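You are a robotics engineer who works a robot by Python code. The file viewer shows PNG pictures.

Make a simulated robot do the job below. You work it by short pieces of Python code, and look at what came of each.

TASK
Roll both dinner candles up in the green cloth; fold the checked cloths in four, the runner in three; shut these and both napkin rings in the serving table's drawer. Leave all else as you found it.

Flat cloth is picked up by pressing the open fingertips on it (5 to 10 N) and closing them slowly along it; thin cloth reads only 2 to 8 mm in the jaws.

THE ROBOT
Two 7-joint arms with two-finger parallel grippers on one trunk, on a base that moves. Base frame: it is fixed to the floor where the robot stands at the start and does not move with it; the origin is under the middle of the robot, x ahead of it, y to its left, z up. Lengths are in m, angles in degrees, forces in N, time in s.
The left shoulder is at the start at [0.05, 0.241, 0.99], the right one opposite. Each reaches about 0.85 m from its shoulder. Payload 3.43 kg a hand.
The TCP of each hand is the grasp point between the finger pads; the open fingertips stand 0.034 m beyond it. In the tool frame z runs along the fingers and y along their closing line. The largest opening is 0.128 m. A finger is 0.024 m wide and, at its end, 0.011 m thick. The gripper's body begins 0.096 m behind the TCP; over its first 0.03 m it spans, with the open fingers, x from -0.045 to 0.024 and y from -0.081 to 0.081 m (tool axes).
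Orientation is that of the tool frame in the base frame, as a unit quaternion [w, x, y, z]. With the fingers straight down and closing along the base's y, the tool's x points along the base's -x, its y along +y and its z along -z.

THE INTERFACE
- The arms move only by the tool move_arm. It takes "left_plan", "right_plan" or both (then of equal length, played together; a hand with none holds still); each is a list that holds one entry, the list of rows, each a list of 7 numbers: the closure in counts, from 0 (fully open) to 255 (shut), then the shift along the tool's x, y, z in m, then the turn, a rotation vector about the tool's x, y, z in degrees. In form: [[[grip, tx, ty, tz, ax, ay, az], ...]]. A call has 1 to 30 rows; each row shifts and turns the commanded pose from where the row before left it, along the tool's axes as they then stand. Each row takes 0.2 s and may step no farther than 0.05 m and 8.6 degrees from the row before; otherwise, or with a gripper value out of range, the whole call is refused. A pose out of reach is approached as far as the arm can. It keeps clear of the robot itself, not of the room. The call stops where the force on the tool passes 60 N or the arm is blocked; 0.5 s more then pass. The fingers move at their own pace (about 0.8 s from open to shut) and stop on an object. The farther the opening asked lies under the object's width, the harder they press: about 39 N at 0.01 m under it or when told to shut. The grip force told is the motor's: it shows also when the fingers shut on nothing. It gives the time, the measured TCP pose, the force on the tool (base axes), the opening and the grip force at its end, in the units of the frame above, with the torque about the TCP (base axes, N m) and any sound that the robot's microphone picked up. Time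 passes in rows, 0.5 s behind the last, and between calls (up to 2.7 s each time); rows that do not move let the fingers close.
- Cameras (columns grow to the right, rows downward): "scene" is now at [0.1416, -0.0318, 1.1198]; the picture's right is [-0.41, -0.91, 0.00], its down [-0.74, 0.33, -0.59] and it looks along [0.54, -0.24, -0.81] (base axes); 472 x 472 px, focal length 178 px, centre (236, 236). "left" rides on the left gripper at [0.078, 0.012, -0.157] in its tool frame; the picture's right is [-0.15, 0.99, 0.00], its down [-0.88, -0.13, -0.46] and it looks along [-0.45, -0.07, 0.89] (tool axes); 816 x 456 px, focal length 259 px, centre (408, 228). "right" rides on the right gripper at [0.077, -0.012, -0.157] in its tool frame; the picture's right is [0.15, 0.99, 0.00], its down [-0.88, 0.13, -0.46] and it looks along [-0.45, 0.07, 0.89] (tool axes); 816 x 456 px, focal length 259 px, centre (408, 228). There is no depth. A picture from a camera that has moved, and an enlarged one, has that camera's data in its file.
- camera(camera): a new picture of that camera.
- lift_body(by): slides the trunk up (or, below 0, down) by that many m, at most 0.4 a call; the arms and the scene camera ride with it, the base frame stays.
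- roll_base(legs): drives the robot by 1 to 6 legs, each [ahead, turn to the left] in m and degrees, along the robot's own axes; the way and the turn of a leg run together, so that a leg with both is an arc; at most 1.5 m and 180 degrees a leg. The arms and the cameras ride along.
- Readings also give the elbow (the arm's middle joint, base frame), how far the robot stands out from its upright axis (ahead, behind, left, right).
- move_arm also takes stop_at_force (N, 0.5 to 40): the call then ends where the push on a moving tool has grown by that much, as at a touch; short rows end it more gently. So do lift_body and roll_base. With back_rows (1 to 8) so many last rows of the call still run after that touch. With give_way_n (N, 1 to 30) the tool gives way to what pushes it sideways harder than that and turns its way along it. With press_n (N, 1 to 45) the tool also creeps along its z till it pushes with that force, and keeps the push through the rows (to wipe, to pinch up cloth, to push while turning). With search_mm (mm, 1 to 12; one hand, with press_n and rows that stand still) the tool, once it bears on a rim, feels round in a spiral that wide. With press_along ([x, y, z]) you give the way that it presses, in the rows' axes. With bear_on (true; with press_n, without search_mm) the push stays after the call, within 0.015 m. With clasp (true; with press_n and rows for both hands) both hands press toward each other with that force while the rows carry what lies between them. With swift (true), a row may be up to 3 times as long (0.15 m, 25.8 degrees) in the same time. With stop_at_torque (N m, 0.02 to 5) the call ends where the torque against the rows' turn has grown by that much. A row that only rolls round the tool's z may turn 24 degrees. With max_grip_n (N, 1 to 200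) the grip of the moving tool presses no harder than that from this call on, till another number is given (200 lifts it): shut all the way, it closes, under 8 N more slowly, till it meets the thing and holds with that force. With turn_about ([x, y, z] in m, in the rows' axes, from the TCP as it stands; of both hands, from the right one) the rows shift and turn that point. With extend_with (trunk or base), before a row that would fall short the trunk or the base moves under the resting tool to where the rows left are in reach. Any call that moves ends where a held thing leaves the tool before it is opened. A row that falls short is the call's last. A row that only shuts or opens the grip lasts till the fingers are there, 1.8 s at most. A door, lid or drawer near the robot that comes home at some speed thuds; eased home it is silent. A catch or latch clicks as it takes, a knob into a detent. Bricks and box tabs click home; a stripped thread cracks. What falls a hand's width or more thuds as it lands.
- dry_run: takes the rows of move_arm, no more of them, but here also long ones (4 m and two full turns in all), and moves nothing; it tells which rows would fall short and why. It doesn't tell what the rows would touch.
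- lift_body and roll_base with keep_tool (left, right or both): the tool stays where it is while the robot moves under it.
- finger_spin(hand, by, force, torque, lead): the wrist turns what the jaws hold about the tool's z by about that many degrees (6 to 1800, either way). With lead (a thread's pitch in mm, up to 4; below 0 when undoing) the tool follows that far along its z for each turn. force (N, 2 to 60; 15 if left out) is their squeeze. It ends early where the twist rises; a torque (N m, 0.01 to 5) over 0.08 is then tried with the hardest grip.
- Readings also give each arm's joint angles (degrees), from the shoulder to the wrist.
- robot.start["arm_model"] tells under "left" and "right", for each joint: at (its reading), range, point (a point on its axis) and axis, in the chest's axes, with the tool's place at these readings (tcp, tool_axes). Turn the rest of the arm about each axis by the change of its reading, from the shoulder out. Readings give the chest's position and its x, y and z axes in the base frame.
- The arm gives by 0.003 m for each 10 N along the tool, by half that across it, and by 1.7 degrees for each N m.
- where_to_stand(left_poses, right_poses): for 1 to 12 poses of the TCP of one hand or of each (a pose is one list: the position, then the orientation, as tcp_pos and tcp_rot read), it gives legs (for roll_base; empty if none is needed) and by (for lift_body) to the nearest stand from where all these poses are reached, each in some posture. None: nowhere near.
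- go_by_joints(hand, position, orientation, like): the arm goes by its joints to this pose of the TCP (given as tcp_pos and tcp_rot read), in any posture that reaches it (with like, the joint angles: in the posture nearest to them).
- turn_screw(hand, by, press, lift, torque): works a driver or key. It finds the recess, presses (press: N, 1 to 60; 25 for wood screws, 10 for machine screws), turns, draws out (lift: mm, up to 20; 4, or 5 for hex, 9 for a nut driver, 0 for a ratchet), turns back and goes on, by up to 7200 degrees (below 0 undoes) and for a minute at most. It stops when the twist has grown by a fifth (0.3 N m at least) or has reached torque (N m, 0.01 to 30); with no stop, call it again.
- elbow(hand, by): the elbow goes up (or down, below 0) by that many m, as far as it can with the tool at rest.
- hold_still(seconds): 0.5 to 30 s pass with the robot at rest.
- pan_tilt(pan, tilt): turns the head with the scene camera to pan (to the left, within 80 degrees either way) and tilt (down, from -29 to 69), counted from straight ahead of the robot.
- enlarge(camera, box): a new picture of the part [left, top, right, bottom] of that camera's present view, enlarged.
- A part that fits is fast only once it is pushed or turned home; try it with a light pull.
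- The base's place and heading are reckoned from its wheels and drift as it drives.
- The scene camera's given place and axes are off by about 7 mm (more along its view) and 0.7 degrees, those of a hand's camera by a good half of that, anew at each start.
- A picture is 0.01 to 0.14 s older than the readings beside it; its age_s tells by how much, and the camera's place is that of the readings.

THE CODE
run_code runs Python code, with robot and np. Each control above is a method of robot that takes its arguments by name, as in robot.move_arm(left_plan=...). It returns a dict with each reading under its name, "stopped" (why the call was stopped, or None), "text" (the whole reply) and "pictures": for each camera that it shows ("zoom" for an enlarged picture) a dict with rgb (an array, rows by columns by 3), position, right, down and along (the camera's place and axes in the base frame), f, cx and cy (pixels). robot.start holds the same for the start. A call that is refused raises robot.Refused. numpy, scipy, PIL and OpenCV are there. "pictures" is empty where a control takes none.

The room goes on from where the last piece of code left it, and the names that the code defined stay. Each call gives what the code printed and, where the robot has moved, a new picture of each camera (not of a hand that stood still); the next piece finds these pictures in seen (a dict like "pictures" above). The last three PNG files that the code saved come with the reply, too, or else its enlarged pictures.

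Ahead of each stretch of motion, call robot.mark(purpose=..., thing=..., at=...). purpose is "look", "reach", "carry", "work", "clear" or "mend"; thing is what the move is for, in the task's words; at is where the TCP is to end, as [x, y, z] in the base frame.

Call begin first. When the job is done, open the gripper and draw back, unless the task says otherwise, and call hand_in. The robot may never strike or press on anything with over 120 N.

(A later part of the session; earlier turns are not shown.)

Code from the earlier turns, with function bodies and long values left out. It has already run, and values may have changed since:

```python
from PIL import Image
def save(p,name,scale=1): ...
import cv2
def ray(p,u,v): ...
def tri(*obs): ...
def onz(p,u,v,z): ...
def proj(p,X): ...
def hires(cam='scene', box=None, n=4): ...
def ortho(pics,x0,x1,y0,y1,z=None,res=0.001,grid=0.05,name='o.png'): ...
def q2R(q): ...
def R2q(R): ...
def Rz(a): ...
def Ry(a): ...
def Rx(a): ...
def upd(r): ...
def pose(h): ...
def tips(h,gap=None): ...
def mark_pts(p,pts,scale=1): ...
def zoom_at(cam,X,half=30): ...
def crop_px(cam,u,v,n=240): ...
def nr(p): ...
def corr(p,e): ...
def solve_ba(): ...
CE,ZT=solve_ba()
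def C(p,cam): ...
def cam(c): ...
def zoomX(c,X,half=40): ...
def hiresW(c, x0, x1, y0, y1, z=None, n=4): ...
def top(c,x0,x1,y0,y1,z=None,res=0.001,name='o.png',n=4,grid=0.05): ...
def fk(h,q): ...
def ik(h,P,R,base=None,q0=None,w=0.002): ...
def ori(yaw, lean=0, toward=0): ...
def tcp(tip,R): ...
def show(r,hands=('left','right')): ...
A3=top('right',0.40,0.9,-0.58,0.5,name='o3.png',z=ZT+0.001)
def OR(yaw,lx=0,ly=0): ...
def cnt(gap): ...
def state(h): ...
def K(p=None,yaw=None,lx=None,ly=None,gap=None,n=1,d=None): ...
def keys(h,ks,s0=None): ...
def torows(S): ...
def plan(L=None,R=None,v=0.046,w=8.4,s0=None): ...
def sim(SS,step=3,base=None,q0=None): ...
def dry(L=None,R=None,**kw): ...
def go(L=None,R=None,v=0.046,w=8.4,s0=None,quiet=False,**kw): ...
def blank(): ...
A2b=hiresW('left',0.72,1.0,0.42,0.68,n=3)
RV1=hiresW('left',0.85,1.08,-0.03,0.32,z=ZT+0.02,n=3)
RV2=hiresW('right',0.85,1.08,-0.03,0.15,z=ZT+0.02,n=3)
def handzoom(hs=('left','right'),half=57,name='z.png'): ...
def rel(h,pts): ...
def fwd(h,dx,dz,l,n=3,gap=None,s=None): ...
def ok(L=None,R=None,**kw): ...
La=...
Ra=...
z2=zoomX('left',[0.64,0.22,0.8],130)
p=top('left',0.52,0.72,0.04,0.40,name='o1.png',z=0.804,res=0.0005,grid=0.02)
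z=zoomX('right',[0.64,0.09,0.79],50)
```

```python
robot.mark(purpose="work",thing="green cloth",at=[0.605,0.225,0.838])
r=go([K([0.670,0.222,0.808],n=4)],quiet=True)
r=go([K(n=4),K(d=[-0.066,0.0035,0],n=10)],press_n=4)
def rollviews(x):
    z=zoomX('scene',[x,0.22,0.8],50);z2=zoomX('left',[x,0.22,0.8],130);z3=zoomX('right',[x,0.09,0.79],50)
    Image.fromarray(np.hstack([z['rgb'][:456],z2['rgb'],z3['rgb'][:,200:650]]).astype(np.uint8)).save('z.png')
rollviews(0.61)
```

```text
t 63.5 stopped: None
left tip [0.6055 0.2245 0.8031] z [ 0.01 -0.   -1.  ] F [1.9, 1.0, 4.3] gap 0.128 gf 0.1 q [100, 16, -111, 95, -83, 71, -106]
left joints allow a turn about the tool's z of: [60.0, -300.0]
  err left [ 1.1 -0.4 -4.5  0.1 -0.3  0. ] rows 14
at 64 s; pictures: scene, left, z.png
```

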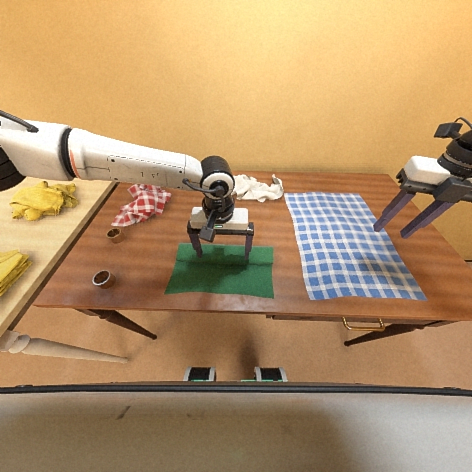

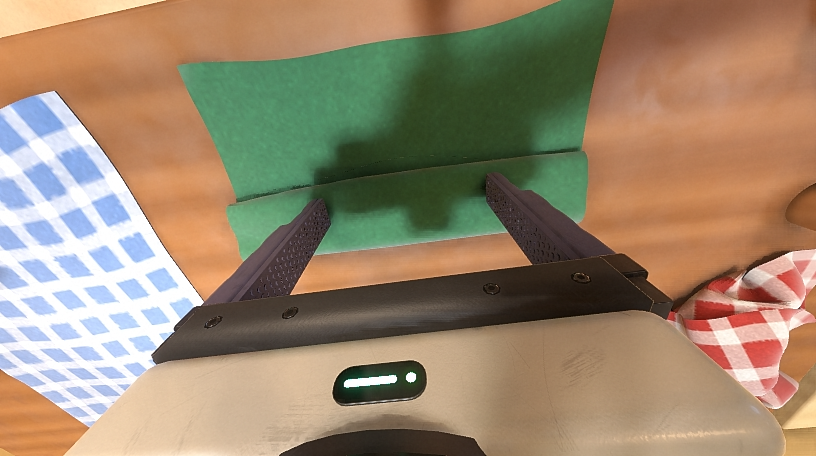

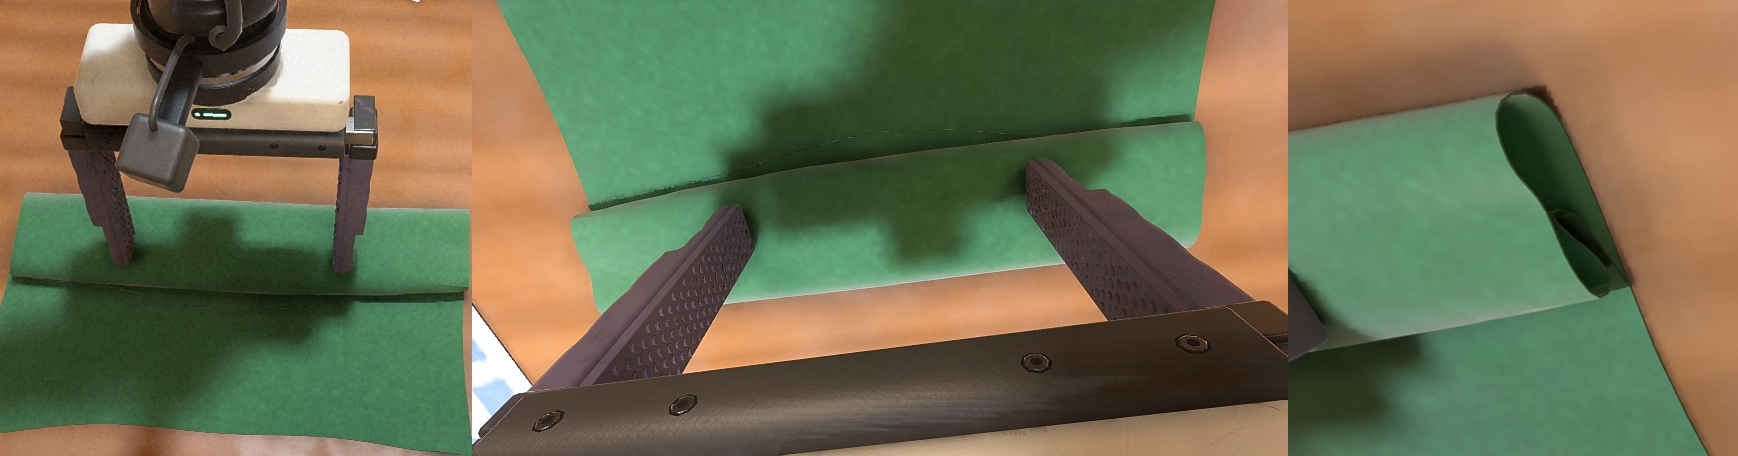

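```python
def stroke(x0,dx,zt=0.809):
    y0=0.222+0.052*(0.67-x0)
    s=state('left')
    go([K(d=[0.002,0,0.012],n=2),K([x0-0.004,y0,s[2]+0.016],n=2),K([x0,y0,zt],n=2)],quiet=True)
    return go([K(n=3),K(d=[-dx,0.052*dx,0],n=10)],press_n=4)
r=stroke(0.639,0.070)
rollviews(0.58)
```

```text
t 68.3 stopped: None
left tip [0.5679 0.2271 0.8041] z [ 0.01 -0.01 -1.  ] F [1.2, -1.0, 4.4] gap 0.128 gf 0.1 q [100, 18, -111, 104, -85, 70, -99]
left joints allow a turn about the tool's z of: [70.0, -290.0]
  err left [-0.4 -0.8 -2.4  0.  -0.3  0.4] rows 13
at 68 s; pictures: scene, left, z.png
```

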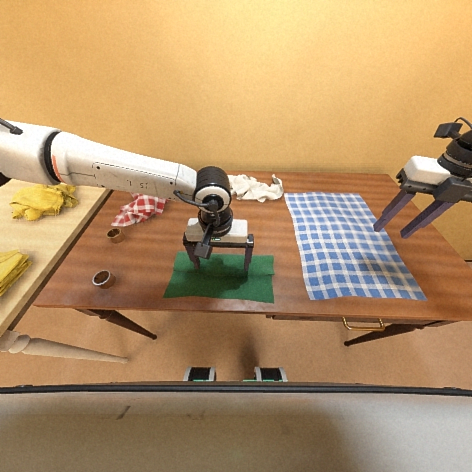

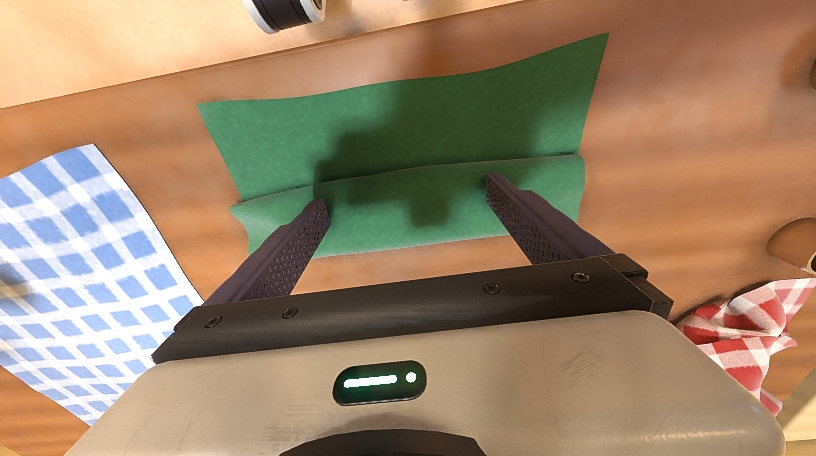

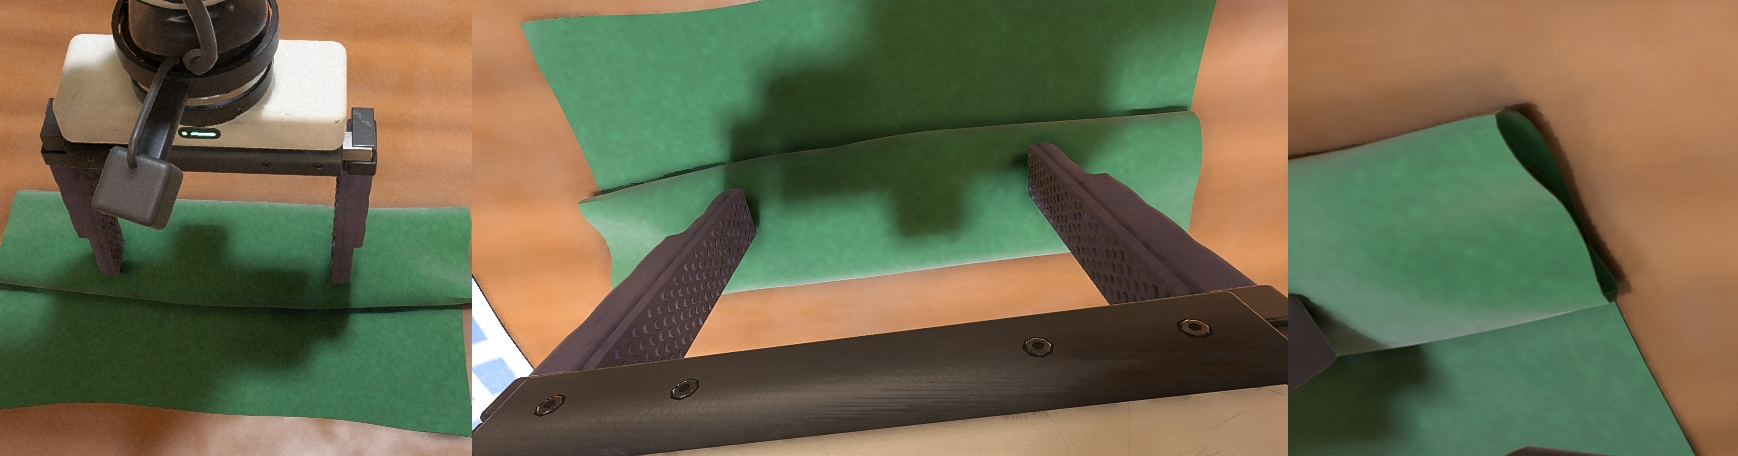

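```python
p=top('left',0.44,0.66,0.04,0.40,name='o1.png',z=0.795,res=0.0005,grid=0.02)
```

```text
at 68 s; pictures: o1.png
```

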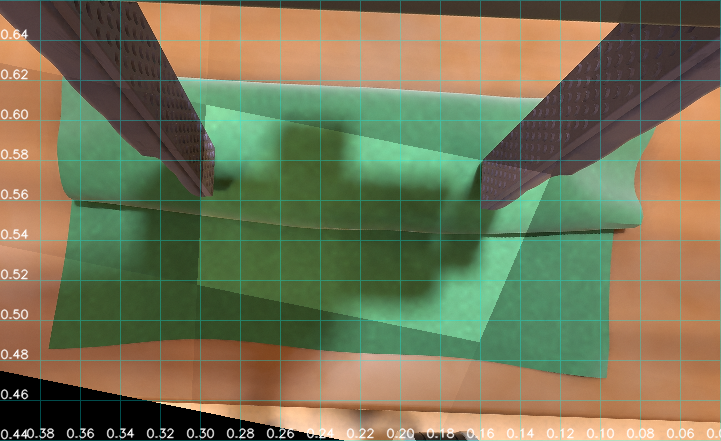

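```python
r=stroke(0.605,0.070)
r=stroke(0.571,0.066,0.811)
rollviews(0.52)
p=top('left',0.42,0.62,0.04,0.40,name='o1.png',z=0.795,res=0.0005,grid=0.02)
```

```text
t 72.9 stopped: None
left tip [0.5362 0.2289 0.8041] z [ 0.01 -0.   -1.  ] F [0.9, 0.9, 4.8] gap 0.128 gf 0.1 q [100, 19, -110, 111, -87, 71, -92]
left joints allow a turn about the tool's z of: [80.0, -290.0]
  err left [ 1.1 -0.2 -2.5  0.1 -0.6  0.1] rows 13
t 77.5 stopped: None
left tip [0.5051 0.2308 0.8035] z [ 0.01  0.   -1.  ] F [0.9, -0.2, 5.0] gap 0.128 gf 0.2 q [100, 20, -110, 117, -90, 71, -86]
left joints allow a turn about the tool's z of: [80.0, -260.0]
  err left [ 0.5 -0.4 -5.6  0.  -0.5 -0.1] rows 13
at 78 s; pictures: scene, left, z.png, o1.png
```

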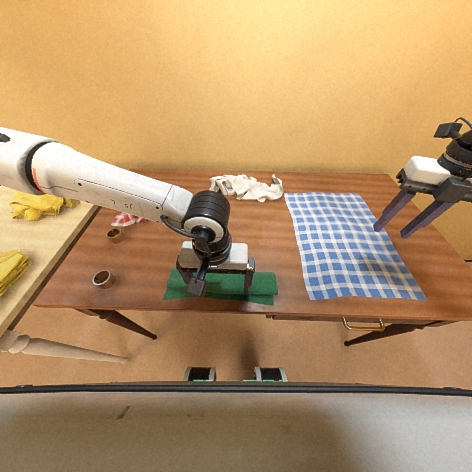

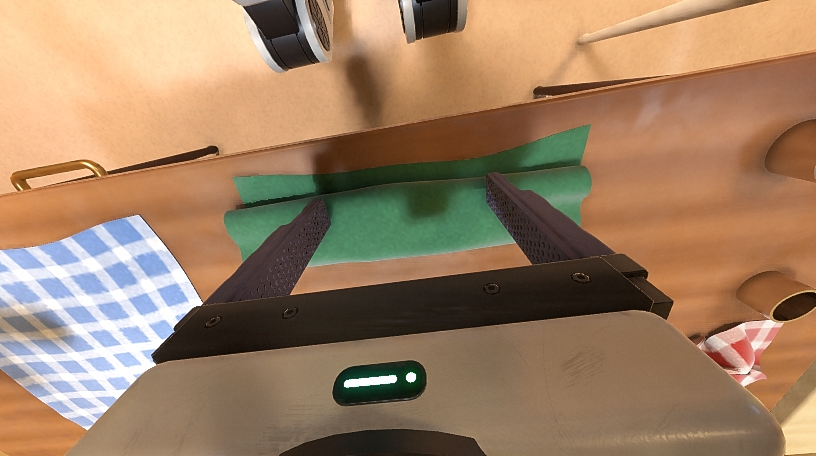

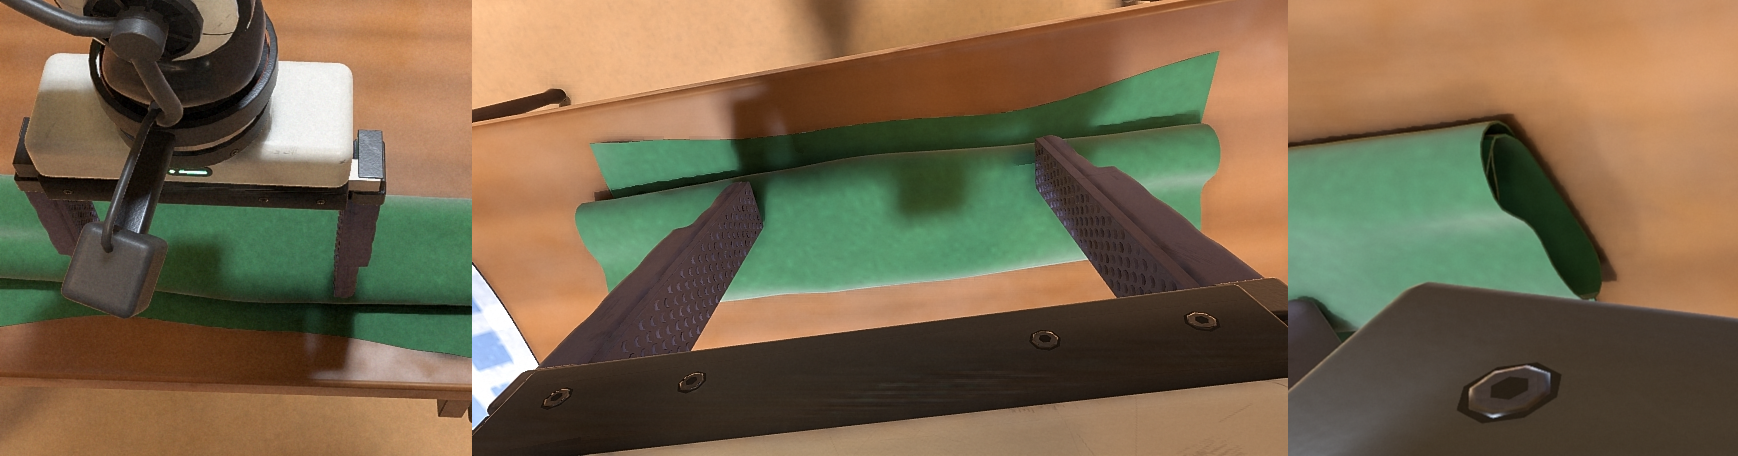

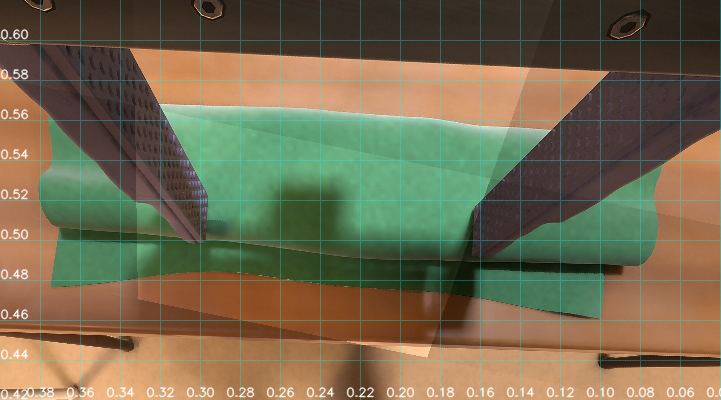

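```python
r=stroke(0.549,0.060,0.811)
rollviews(0.50)
p=top('left',0.42,0.62,0.04,0.40,name='o1.png',z=0.795,res=0.0005,grid=0.02)
```

```text
t 82.3 stopped: None
left tip [0.4892 0.2308 0.8037] z [ 0.01  0.   -1.  ] F [1.4, 0.4, 4.5] gap 0.128 gf 0.0 q [99, 20, -109, 120, -91, 72, -83]
left joints allow a turn about the tool's z of: [80.0, -250.0]
  err left [ 1.2 -0.9 -5.5  0.  -0.5  0. ] rows 13
at 83 s; pictures: scene, left, z.png, o1.png
```

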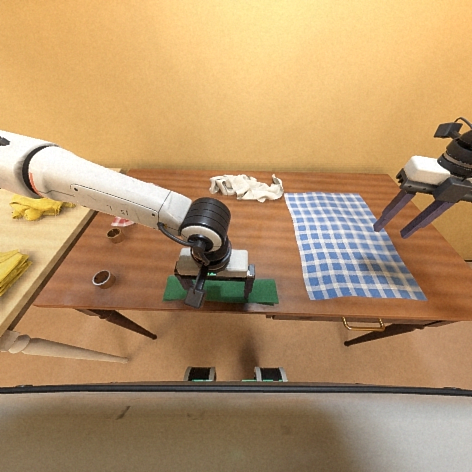

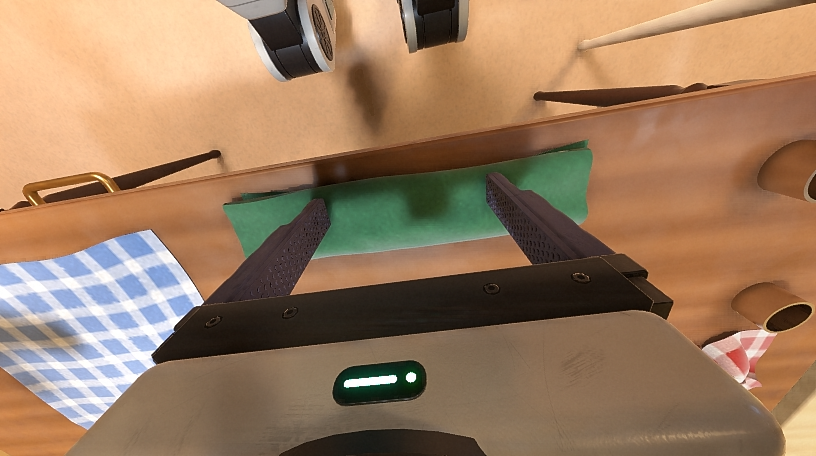

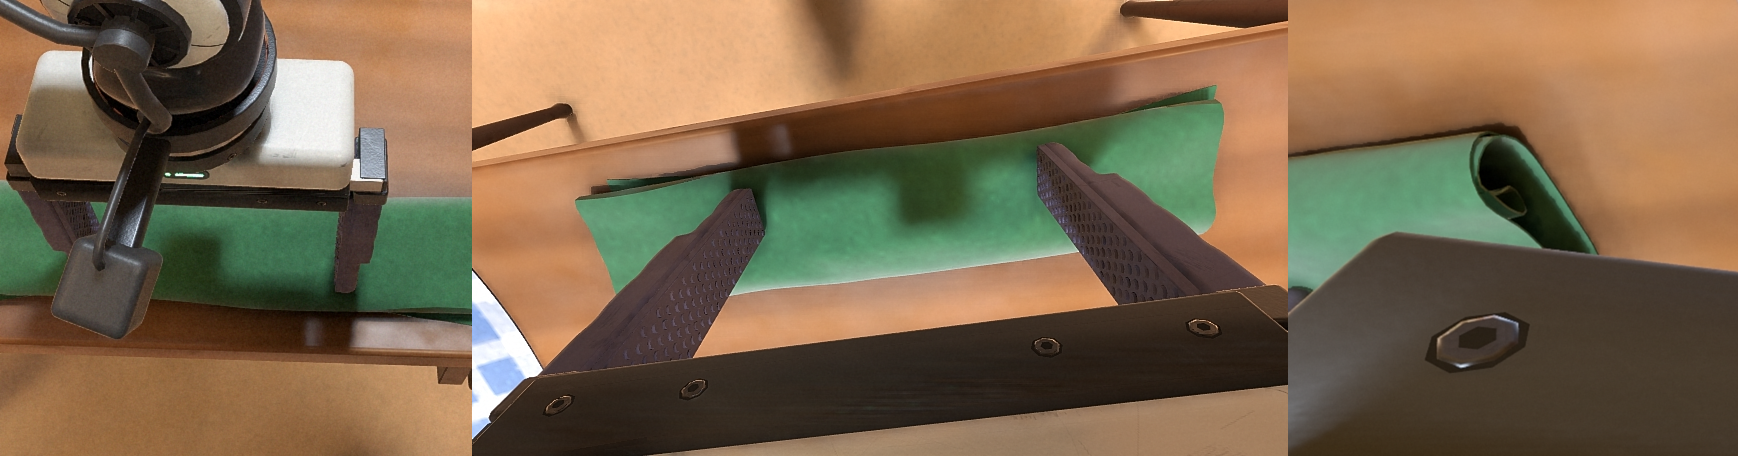

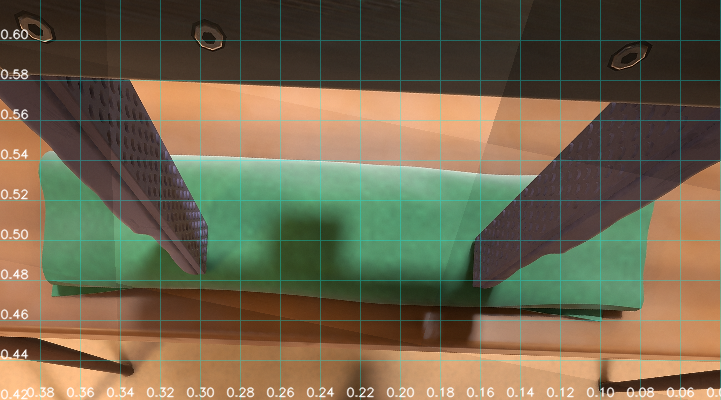

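```python
def best_ik(h,tip,R,base):
    out=[]
    for q0 in([100,15,-115,70,-72,73,0],[100,15,-115,70,-72,73,130],[100,15,-115,70,-72,73,-130]):
        q,e,el=ik(h,tcp(tip,R),R,base,q0);out.append((e,q.astype(int).tolist()))
    return min(out)
for hd in(-5,-12,-18,-25):
  for bz in(1.13,1.06):
    b=(0.164,0.191,hd,bz)
    print(hd,bz,[ (l,best_ik('left',[0.705,-0.05,0.781],OR(90,0,l),b)[0]) for l in(0,10,20,30)],[(l,best_ik('right',[0.7015,-0.31,0.781],OR(-270,0,l),b)[0]) for l in(0,10)])
print(robot.where_to_stand(left_poses=[list(tcp([0.705,-0.05,0.781],OR(90)))+R2q(OR(90))],right_poses=[list(tcp([0.7015,-0.315,0.781],OR(90)))+R2q(OR(90))])['text'])
# the robot's own lower body, seen by the right hand camera earlier
for nm,P in(('RV2',RV2[0]),('RV1',RV1[0])): print(nm,P['position'].round(3))
save(RV2[0],'z.png',1.5)
```

```text
-5 1.13 [(0, 5.44), (10, 2.98), (20, 0.76), (30, 0.0)] [(0, 0.0), (10, 0.0)]
-5 1.06 [(0, 5.16), (10, 2.65), (20, 0.35), (30, 0.0)] [(0, 0.0), (10, 0.0)]
-12 1.13 [(0, 2.88), (10, 0.51), (20, 0.0), (30, 0.0)] [(0, 0.0), (10, 0.0)]
-12 1.06 [(0, 2.59), (10, 0.17), (20, 0.0), (30, 0.0)] [(0, 0.0), (10, 0.0)]
-18 1.13 [(0, 0.9), (10, 0.0), (20, 0.0), (30, 0.0)] [(0, 0.89), (10, 0.0)]
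-18 1.06 [(0, 0.59), (10, 0.0), (20, 0.0), (30, 0.0)] [(0, 0.56), (10, 0.0)]
-25 1.13 [(0, 0.0), (10, 0.0), (20, 0.0), (30, 0.0)] [(0, 2.78), (10, 1.69)]
-25 1.06 [(0, 0.0), (10, 0.0), (20, 0.0), (30, 0.0)] [(0, 2.45), (10, 1.33)]
legs: [[0.0, -71.6], [0.2372, 0.0], [0.0, 71.6]]
by: 0.0
RV2 [ 0.758 -0.103  1.046]
RV1 [0.688 0.279 0.994]
at 83 s; pictures: scene, z.png
```

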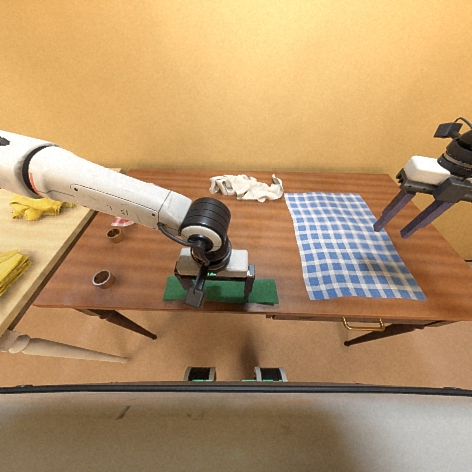

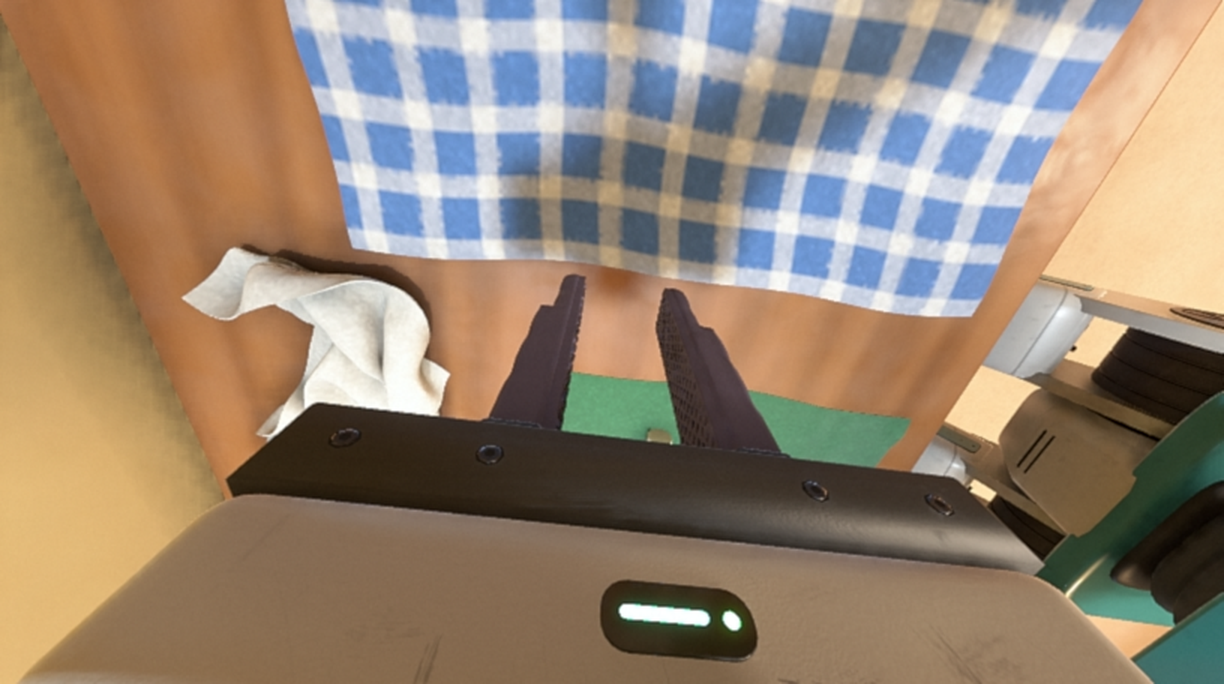

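```python
def body_overlay(p,base,name=None,scale=1.5):
    im=np.ascontiguousarray(cv2.resize(np.asarray(p['rgb']).astype(np.uint8),None,fx=scale,fy=scale,interpolation=cv2.INTER_CUBIC))
    for z,col in((0.68,(255,0,0)),(0.77,(0,0,255))):
        for rad in(0.2,0.25):
            a=np.radians(np.arange(-180,181,4));P=np.c_[base[0]+rad*np.cos(a),base[1]+rad*np.sin(a),np.full(len(a),z)]
            m=(P-p['position'])@p['along']>0.03
            for u,v in proj(p,P[m])*scale:
                if abs(u)<5000 and abs(v)<5000: cv2.circle(im,(int(u),int(v)),2 if rad==0.2 else 3,col,-1)
    return im
b=(0.164,0.191)
ims=[body_overlay(p,b,scale=1) for p in(RV2[0],RV1[0],A2b[0],A3[0])]
Image.fromarray(np.vstack([np.hstack(ims[:2]),np.hstack(ims[2:])])).save('z.png')
```

```text
at 83 s; pictures: z.png
```

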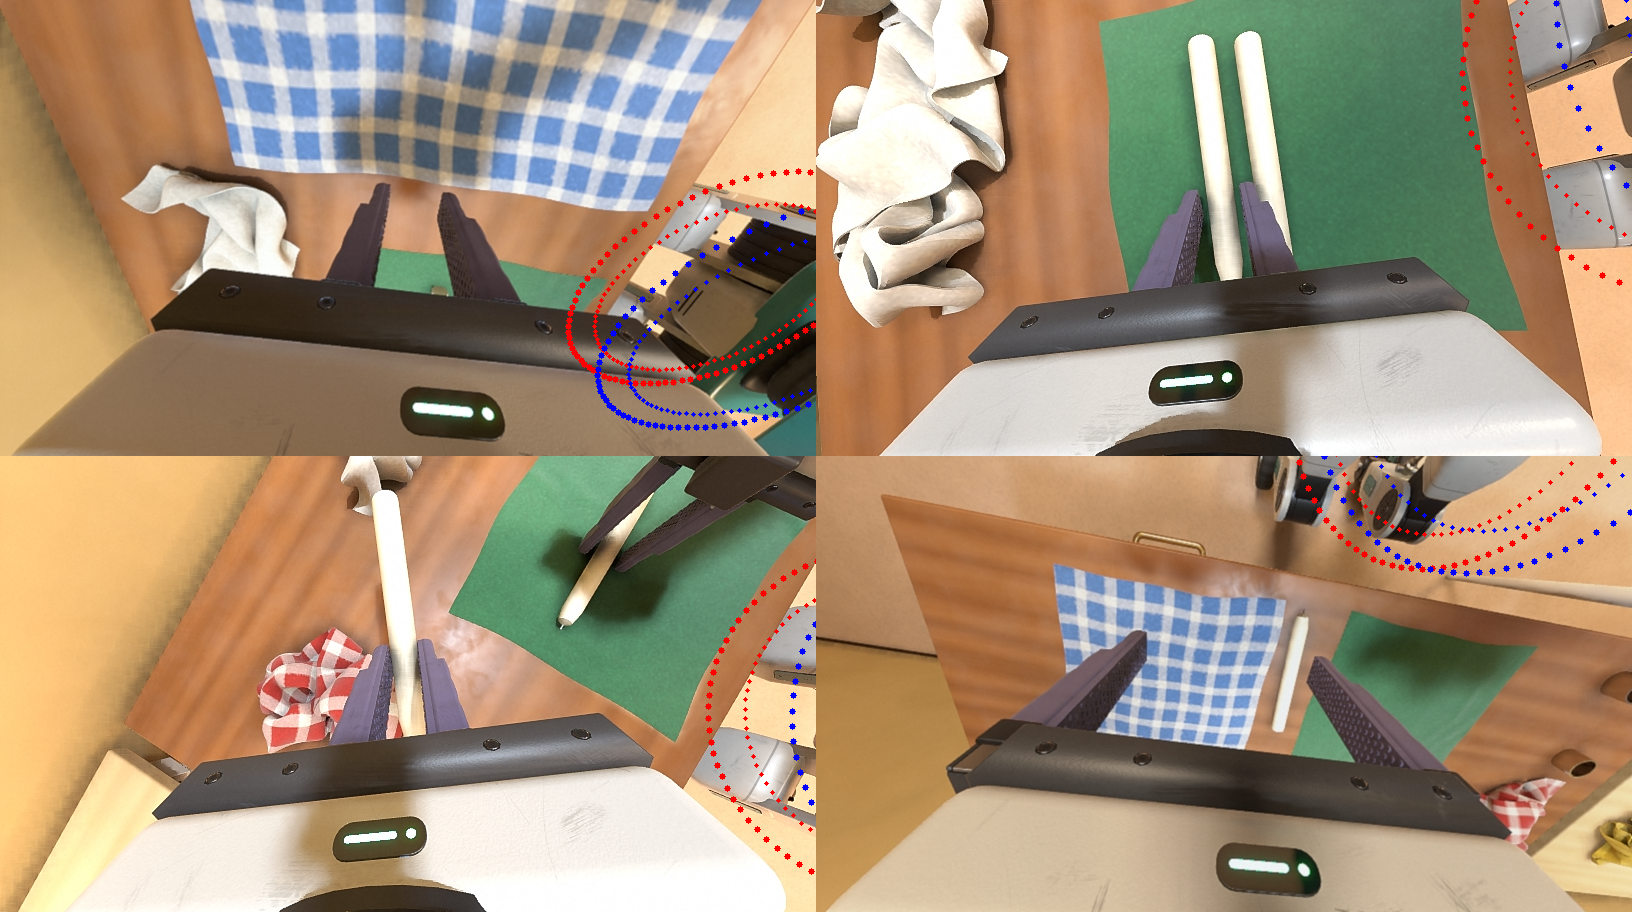

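```python
b=np.array([0.164,0.191,0])
for nm,o in(('L cover top outer',((RV1[0],790,240),(A2b[0],752,335))),('L cover top inner',((RV1[0],783,176),(A2b[0],762,285))),('L cover low outer',((RV1[0],742,248),(A2b[0],694,322))),('L cover low inner',((RV1[0],727,172),(A2b[0],712,274)))):
    x,res=tri(*o);print(nm,(x-b).round(3),res)
for u,v in((697,185),(760,203),(815,222),(725,205)):
    o,d=ray(RV2[0],u,v)
    print([(o+d*((0.164+xx)-o[0])/d[0]-b).round(3) for xx in(0.0,0.06,0.12)])
```

```text
L cover top outer [0.067 0.174 0.624] [0.0046 0.0046]
L cover top inner [0.088 0.093 0.636] [0.0056 0.0056]
L cover low outer [0.087 0.186 0.573] [0.0074 0.0074]
L cover low inner [0.064 0.076 0.545] [0.0152 0.0152]
[array([ 0.   , -0.187,  0.546]), array([ 0.06 , -0.198,  0.596]), array([ 0.12 , -0.209,  0.647])]
[array([ 0.   , -0.19 ,  0.649]), array([ 0.06 , -0.2  ,  0.689]), array([ 0.12 , -0.211,  0.729])]
[array([ 0.   , -0.188,  0.715]), array([ 0.06 , -0.198,  0.749]), array([ 0.12 , -0.209,  0.782])]
[array([ 0.   , -0.169,  0.608]), array([ 0.06 , -0.182,  0.652]), array([ 0.12 , -0.195,  0.697])]
at 83 s; pictures: none, as the robot has not moved
```

```python
Pr=C(seen['right'],'right') if 'right' in seen else cam('right')
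print('side table feet',onz(Pr,608,258,0).round(2),onz(Pr,672,250,0).round(2))
robot.mark(purpose="clear",thing="green cloth",at=[0.6,0.27,0.93])
La=[K(d=[0.002,0,0.025],n=2),K([0.60,0.265,0.90],yaw=90,gap=0.042)]
Ra=[K(d=[0,0.01,0],n=2),K([0.60,-0.02,0.90],yaw=-270,gap=0.042)]
if ok(La,Ra): r=go(La,Ra)
z=zoomX('scene',[0.505,0.23,0.79],60);save(z,'z.png',1.5)
```

```text
side table feet [-0.26 -1.06  0.  ] [-0.27 -1.36  0.  ]
t 86.4 stopped: None
left tip [0.5995 0.2658 0.8971] z [-0.01  0.   -1.  ] F [0.1, -0.1, -0.4] gap 0.0418 gf 0.0 q [110, 25, -107, 101, -74, 79, -17]
right tip [ 0.5996 -0.0199  0.899 ] z [-0.  0. -1.] F [-0.5, 0.9, -0.6] gap 0.0444 gf 0.0 q [81, 46, -71, 108, -92, 104, 150]
left joints allow a turn about the tool's z of: [150.0, -210.0] | right joints allow a turn about the tool's z of: [20.0, -320.0]
  err left [-0.5  0.8 -2.9  0.   0.8  0.1] rows 17
  err right [-0.4  0.1 -1.   0.   0.   0. ] rows 17
at 86 s; pictures: scene, right, left, z.png
```

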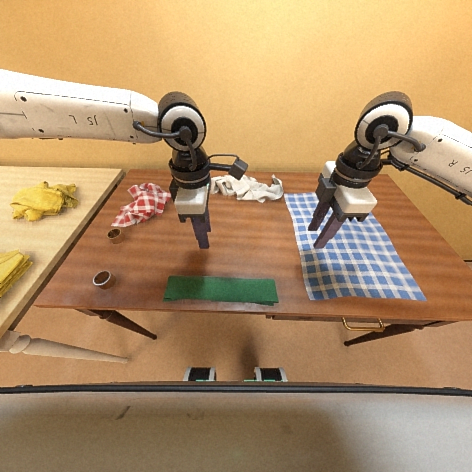

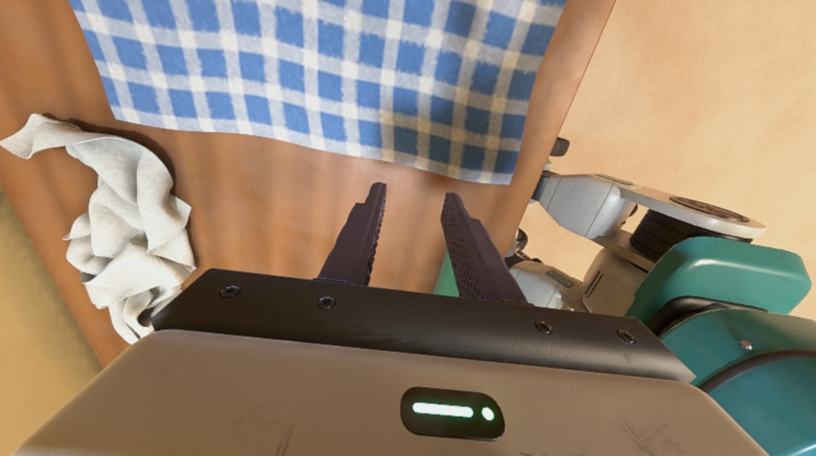

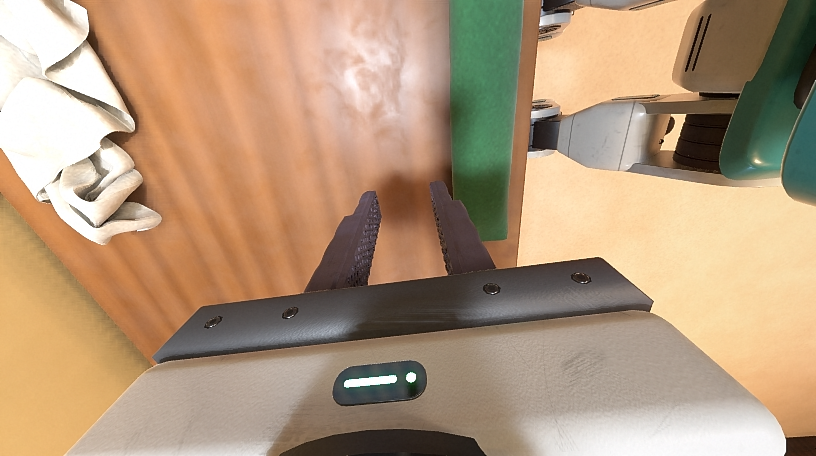

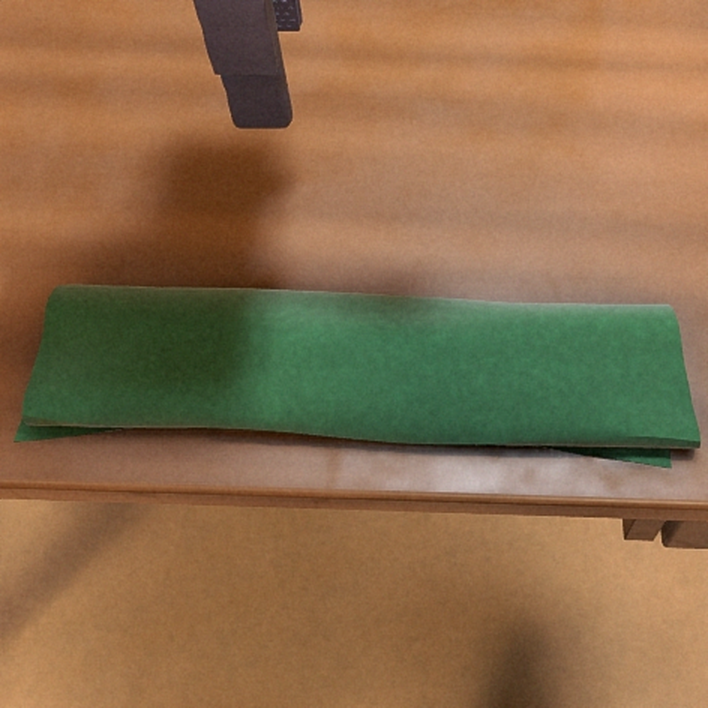

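```python
robot.mark(purpose="reach",thing="blue checked cloth",at=[0.615,-0.06,0.93])
r=show(robot.roll_base(legs=[[0,-86.5],[0.33,0],[0,86.5]]))
print(r['robot x, y, heading'],r['chest position'])
A=top('scene',0.42,1.0,-0.56,0.12,name='o1.png',z=ZT+0.001,res=0.0008)
```

```text
t 96.0 stopped: None
left tip [ 0.608  -0.0634  0.8971] z [-0. -0. -1.] F [0.1, 0.6, -0.1] gap 0.0418 gf 0.0 q [109, 25, -107, 101, -74, 79, -18]
right tip [ 0.6085 -0.349   0.899 ] z [-0.  0. -1.] F [-0.1, 0.1, 0.1] gap 0.0444 gf 0.0 q [81, 46, -71, 108, -92, 104, 150]
[0.175, -0.1345, -0.7] [0.1734, -0.1376, 1.1291]
at 96 s; pictures: scene, right, left, o1.png
```

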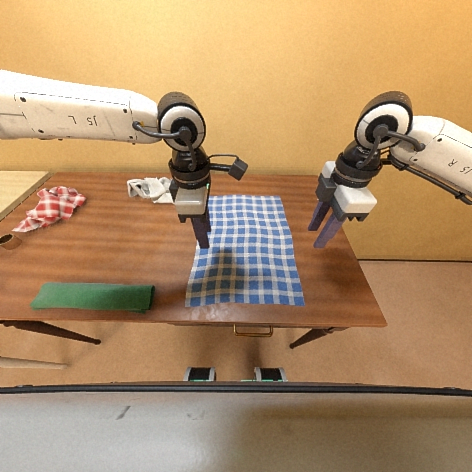

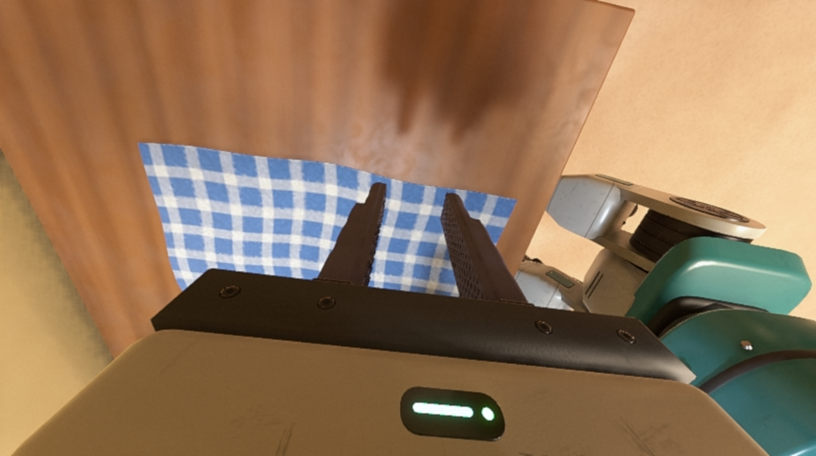

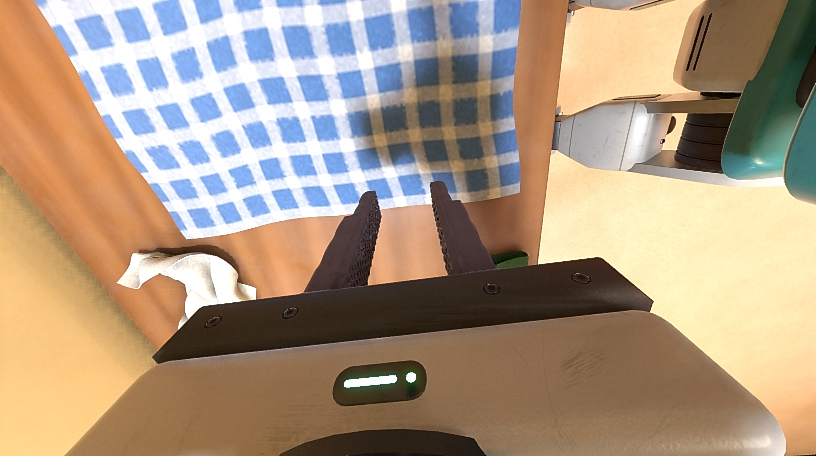

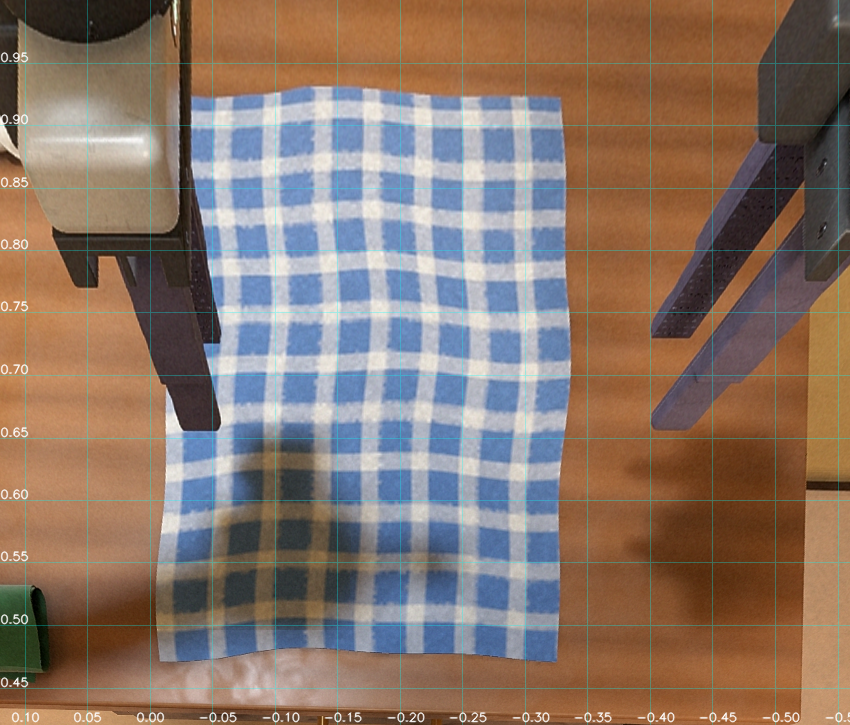

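```python
La=[K([0.697,-0.051,0.81],yaw=90,lx=0,ly=0,gap=0.042),K([0.699,-0.05,ZT+0.005],n=3)]
Ra=[K([0.696,-0.302,0.81],yaw=-270,lx=0,ly=0,gap=0.042),K([0.698,-0.30,ZT+0.005],n=3)]
def fold1(y): return [K([0.71,y,0.90],lx=-5,n=4),K([0.785,y,1.005],lx=-15,n=4),K([0.755,y,0.98],lx=-16,n=2),K([0.67,y,0.885],lx=-20,n=4),K([0.575,y,0.792],lx=-22,n=5)]
SS=dry(La+fold1(-0.05),Ra+fold1(-0.30));sim(SS,5)
```

```text
rows [5 3 4 4 2 4 5] 27
every row is in reach
left 5 [ 0.697 -0.051  0.81 ] [90.  0.  0.] [  98   19 -111   79  -79   74  -33] 0.0 [0.53 0.18 1.16]
left 10 [ 0.703 -0.05   0.828] [90. -2.  0.] [ 100   20 -111   81  -79   73  -31] 0.0 [0.52 0.19 1.17]
left 15 [ 0.774 -0.05   0.994] [ 90. -13.   0.] [ 113   16 -105   68  -76   83  -39] 0.0 [0.51 0.17 1.24]
left 20 [ 0.714 -0.05   0.935] [ 90. -18.   0.] [ 114   25 -109   96  -87   73  -19] 0.0 [0.49 0.21 1.24]
left 25 [ 0.612 -0.05   0.826] [ 90. -21.   0.] [ 106   27 -117  122 -111   68   11] 0.0 [0.5  0.22 1.2 ]
left 27 [ 0.575 -0.05   0.792] [ 90. -22.   0.] [ 102   25 -120  128 -120   70   21] 0.0 [0.51 0.22 1.18]
right 5 [ 0.696 -0.302  0.81 ] [-270.    0.    0.] [  75   30  -77   83 -103   94  140] 0.0 [ 0.49 -0.52  1.06]
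right 10 [ 0.702 -0.3    0.828] [-270.   -2.    0.] [  77   30  -76   84 -104   95  141] 0.0 [ 0.49 -0.52  1.07]
right 15 [ 0.774 -0.3    0.994] [-270.  -13.    0.] [  93   24  -71   72 -103  102  135] 0.0 [ 0.51 -0.49  1.15]
right 20 [ 0.714 -0.3    0.935] [-270.  -18.    0.] [  85   36  -72  100 -107   97  150] 0.0 [ 0.48 -0.55  1.11]
right 25 [ 0.612 -0.3    0.826] [-270.  -21.    0.] [  71   46  -80  127 -124   91  168] 0.0 [ 0.44 -0.59  1.06]
right 27 [ 0.575 -0.3    0.792] [-270.  -22.    0.] [  58   46  -77  133 -134   93  170] 0.0 [ 0.41 -0.59  1.01]
at 96 s; pictures: scene
```

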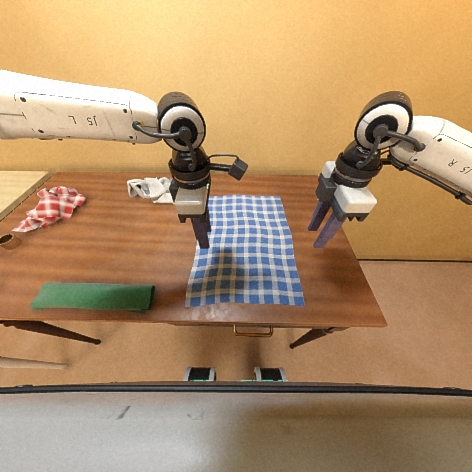

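```python
robot.mark(purpose="reach",thing="blue checked cloth",at=[0.699,-0.05,0.815])
r=go(La,Ra,max_grip_n=200,quiet=True)
def pinch(hs=('left','right'),gap0=0.042,d=None,press=7,steps=3,still=3):
    d=d or {}
    ks={h:[K(n=still),K(gap=0.0,n=steps,d=d.get(h)),K(n=1)] for h in hs}
    return go(ks.get('left'),ks.get('right'),press_n=press)
robot.mark(purpose="work",thing="blue checked cloth",at=[0.699,-0.05,0.815])
r=pinch(still=4)
handzoom(half=70)
```

```text
t 106.1 stopped: None
left tip [ 0.6989 -0.0504  0.7813] z [ 0.01 -0.   -1.  ] F [0.5, -0.2, 6.4] gap 0.0022 gf 39.1 q [94, 18, -111, 77, -82, 71, -33]
right tip [ 0.6979 -0.2989  0.7814] z [-0. -0. -1.] F [-1.3, -1.1, 6.6] gap 0.0022 gf 39.1 q [73, 28, -78, 80, -105, 91, 139]
left joints allow a turn about the tool's z of: [140.0, -210.0] | right joints allow a turn about the tool's z of: [30.0, -310.0]
  err left [ 0.  -0.9 -2.4 -0.1 -0.4 -0.1] rows 8
  err right [-0.2  1.  -2.5  0.2 -0.1  0.4] rows 8
at 106 s; pictures: scene, right, left, z.png
```

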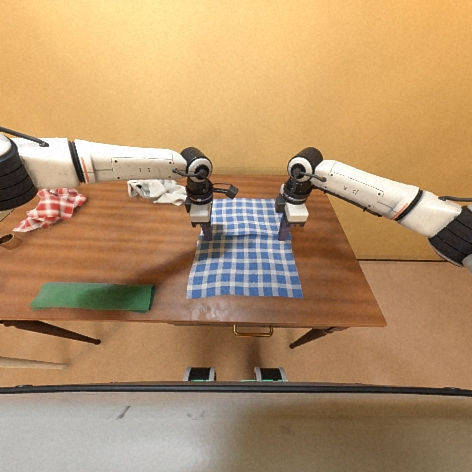

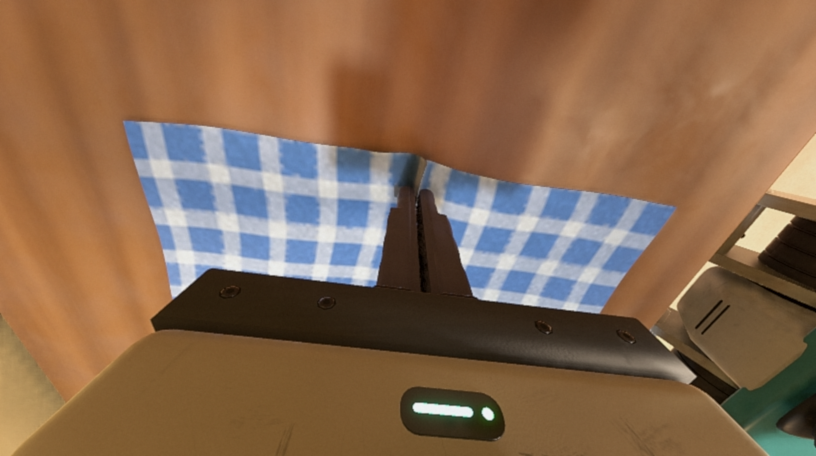

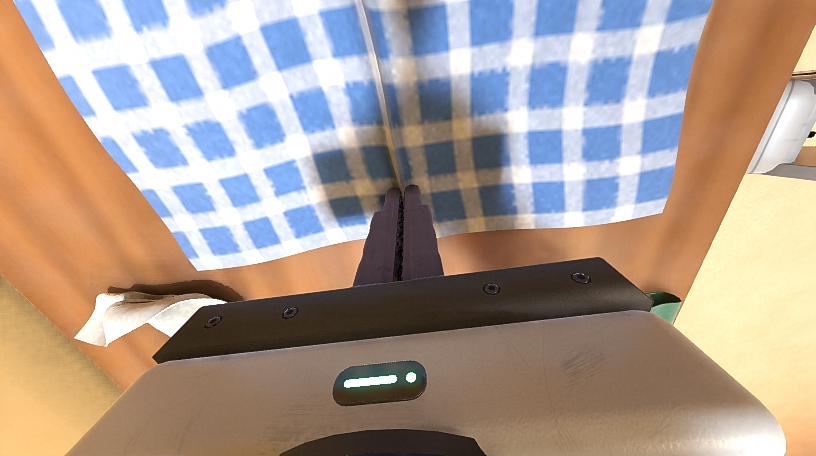

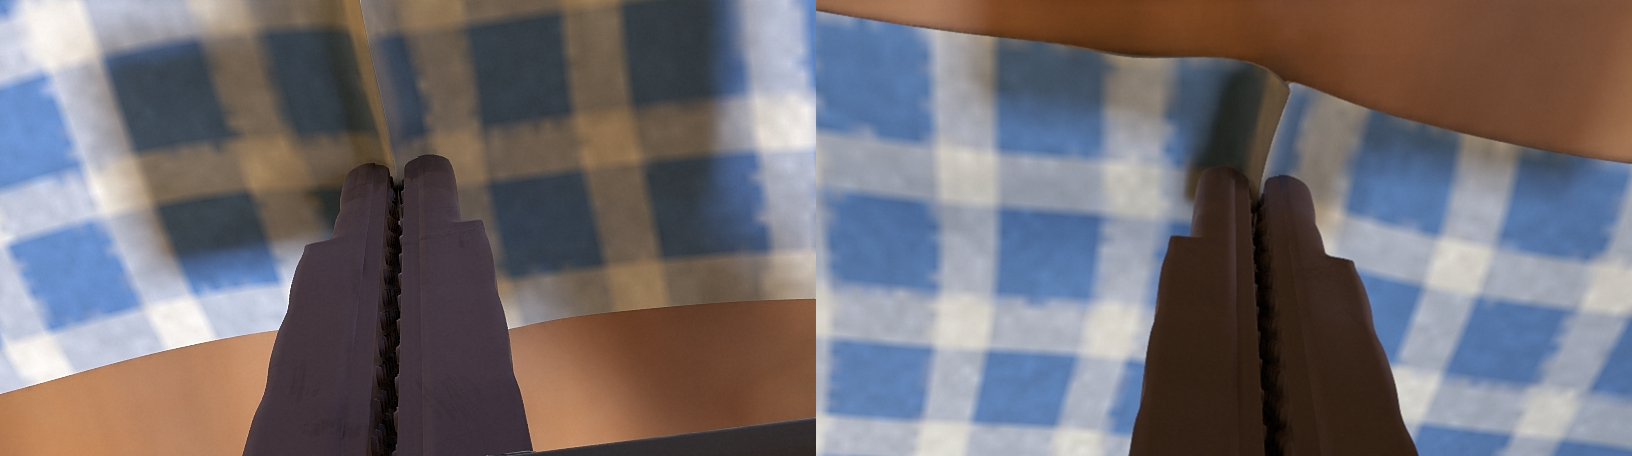

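```python
robot.mark(purpose="work",thing="blue checked cloth",at=[0.776,-0.05,1.04])
def f1(y): return [K([0.705,y,0.90],lx=-4,n=5),K([0.785,y,1.008],lx=-15,n=6)]
r=go(f1(-0.050),f1(-0.2995))
z=zoomX('scene',[0.78,-0.175,0.88],70);save(z,'z.png',1.5)
```

```text
t 108.9 stopped: None
left tip [ 0.7862 -0.0496  1.0033] z [ 0.25  0.   -0.97] F [-0.1, -1.9, 0.8] gap 0.0022 gf 39.4 q [113, 16, -103, 66, -78, 83, -40]
right tip [ 0.7845 -0.3012  1.0042] z [ 0.26 -0.   -0.97] F [0.5, 1.4, -0.5] gap 0.0022 gf 38.7 q [94, 24, -71, 71, -104, 101, 133]
left joints allow a turn about the tool's z of: [130.0, -220.0] | right joints allow a turn about the tool's z of: [40.0, -300.0]
  err left [ 1.2  0.4 -4.7  0.1  0.5 -0.1] rows 11
  err right [-0.5 -1.7 -3.8  0.2  0.  -0.1] rows 11
at 110 s; pictures: scene, right, left, z.png
```

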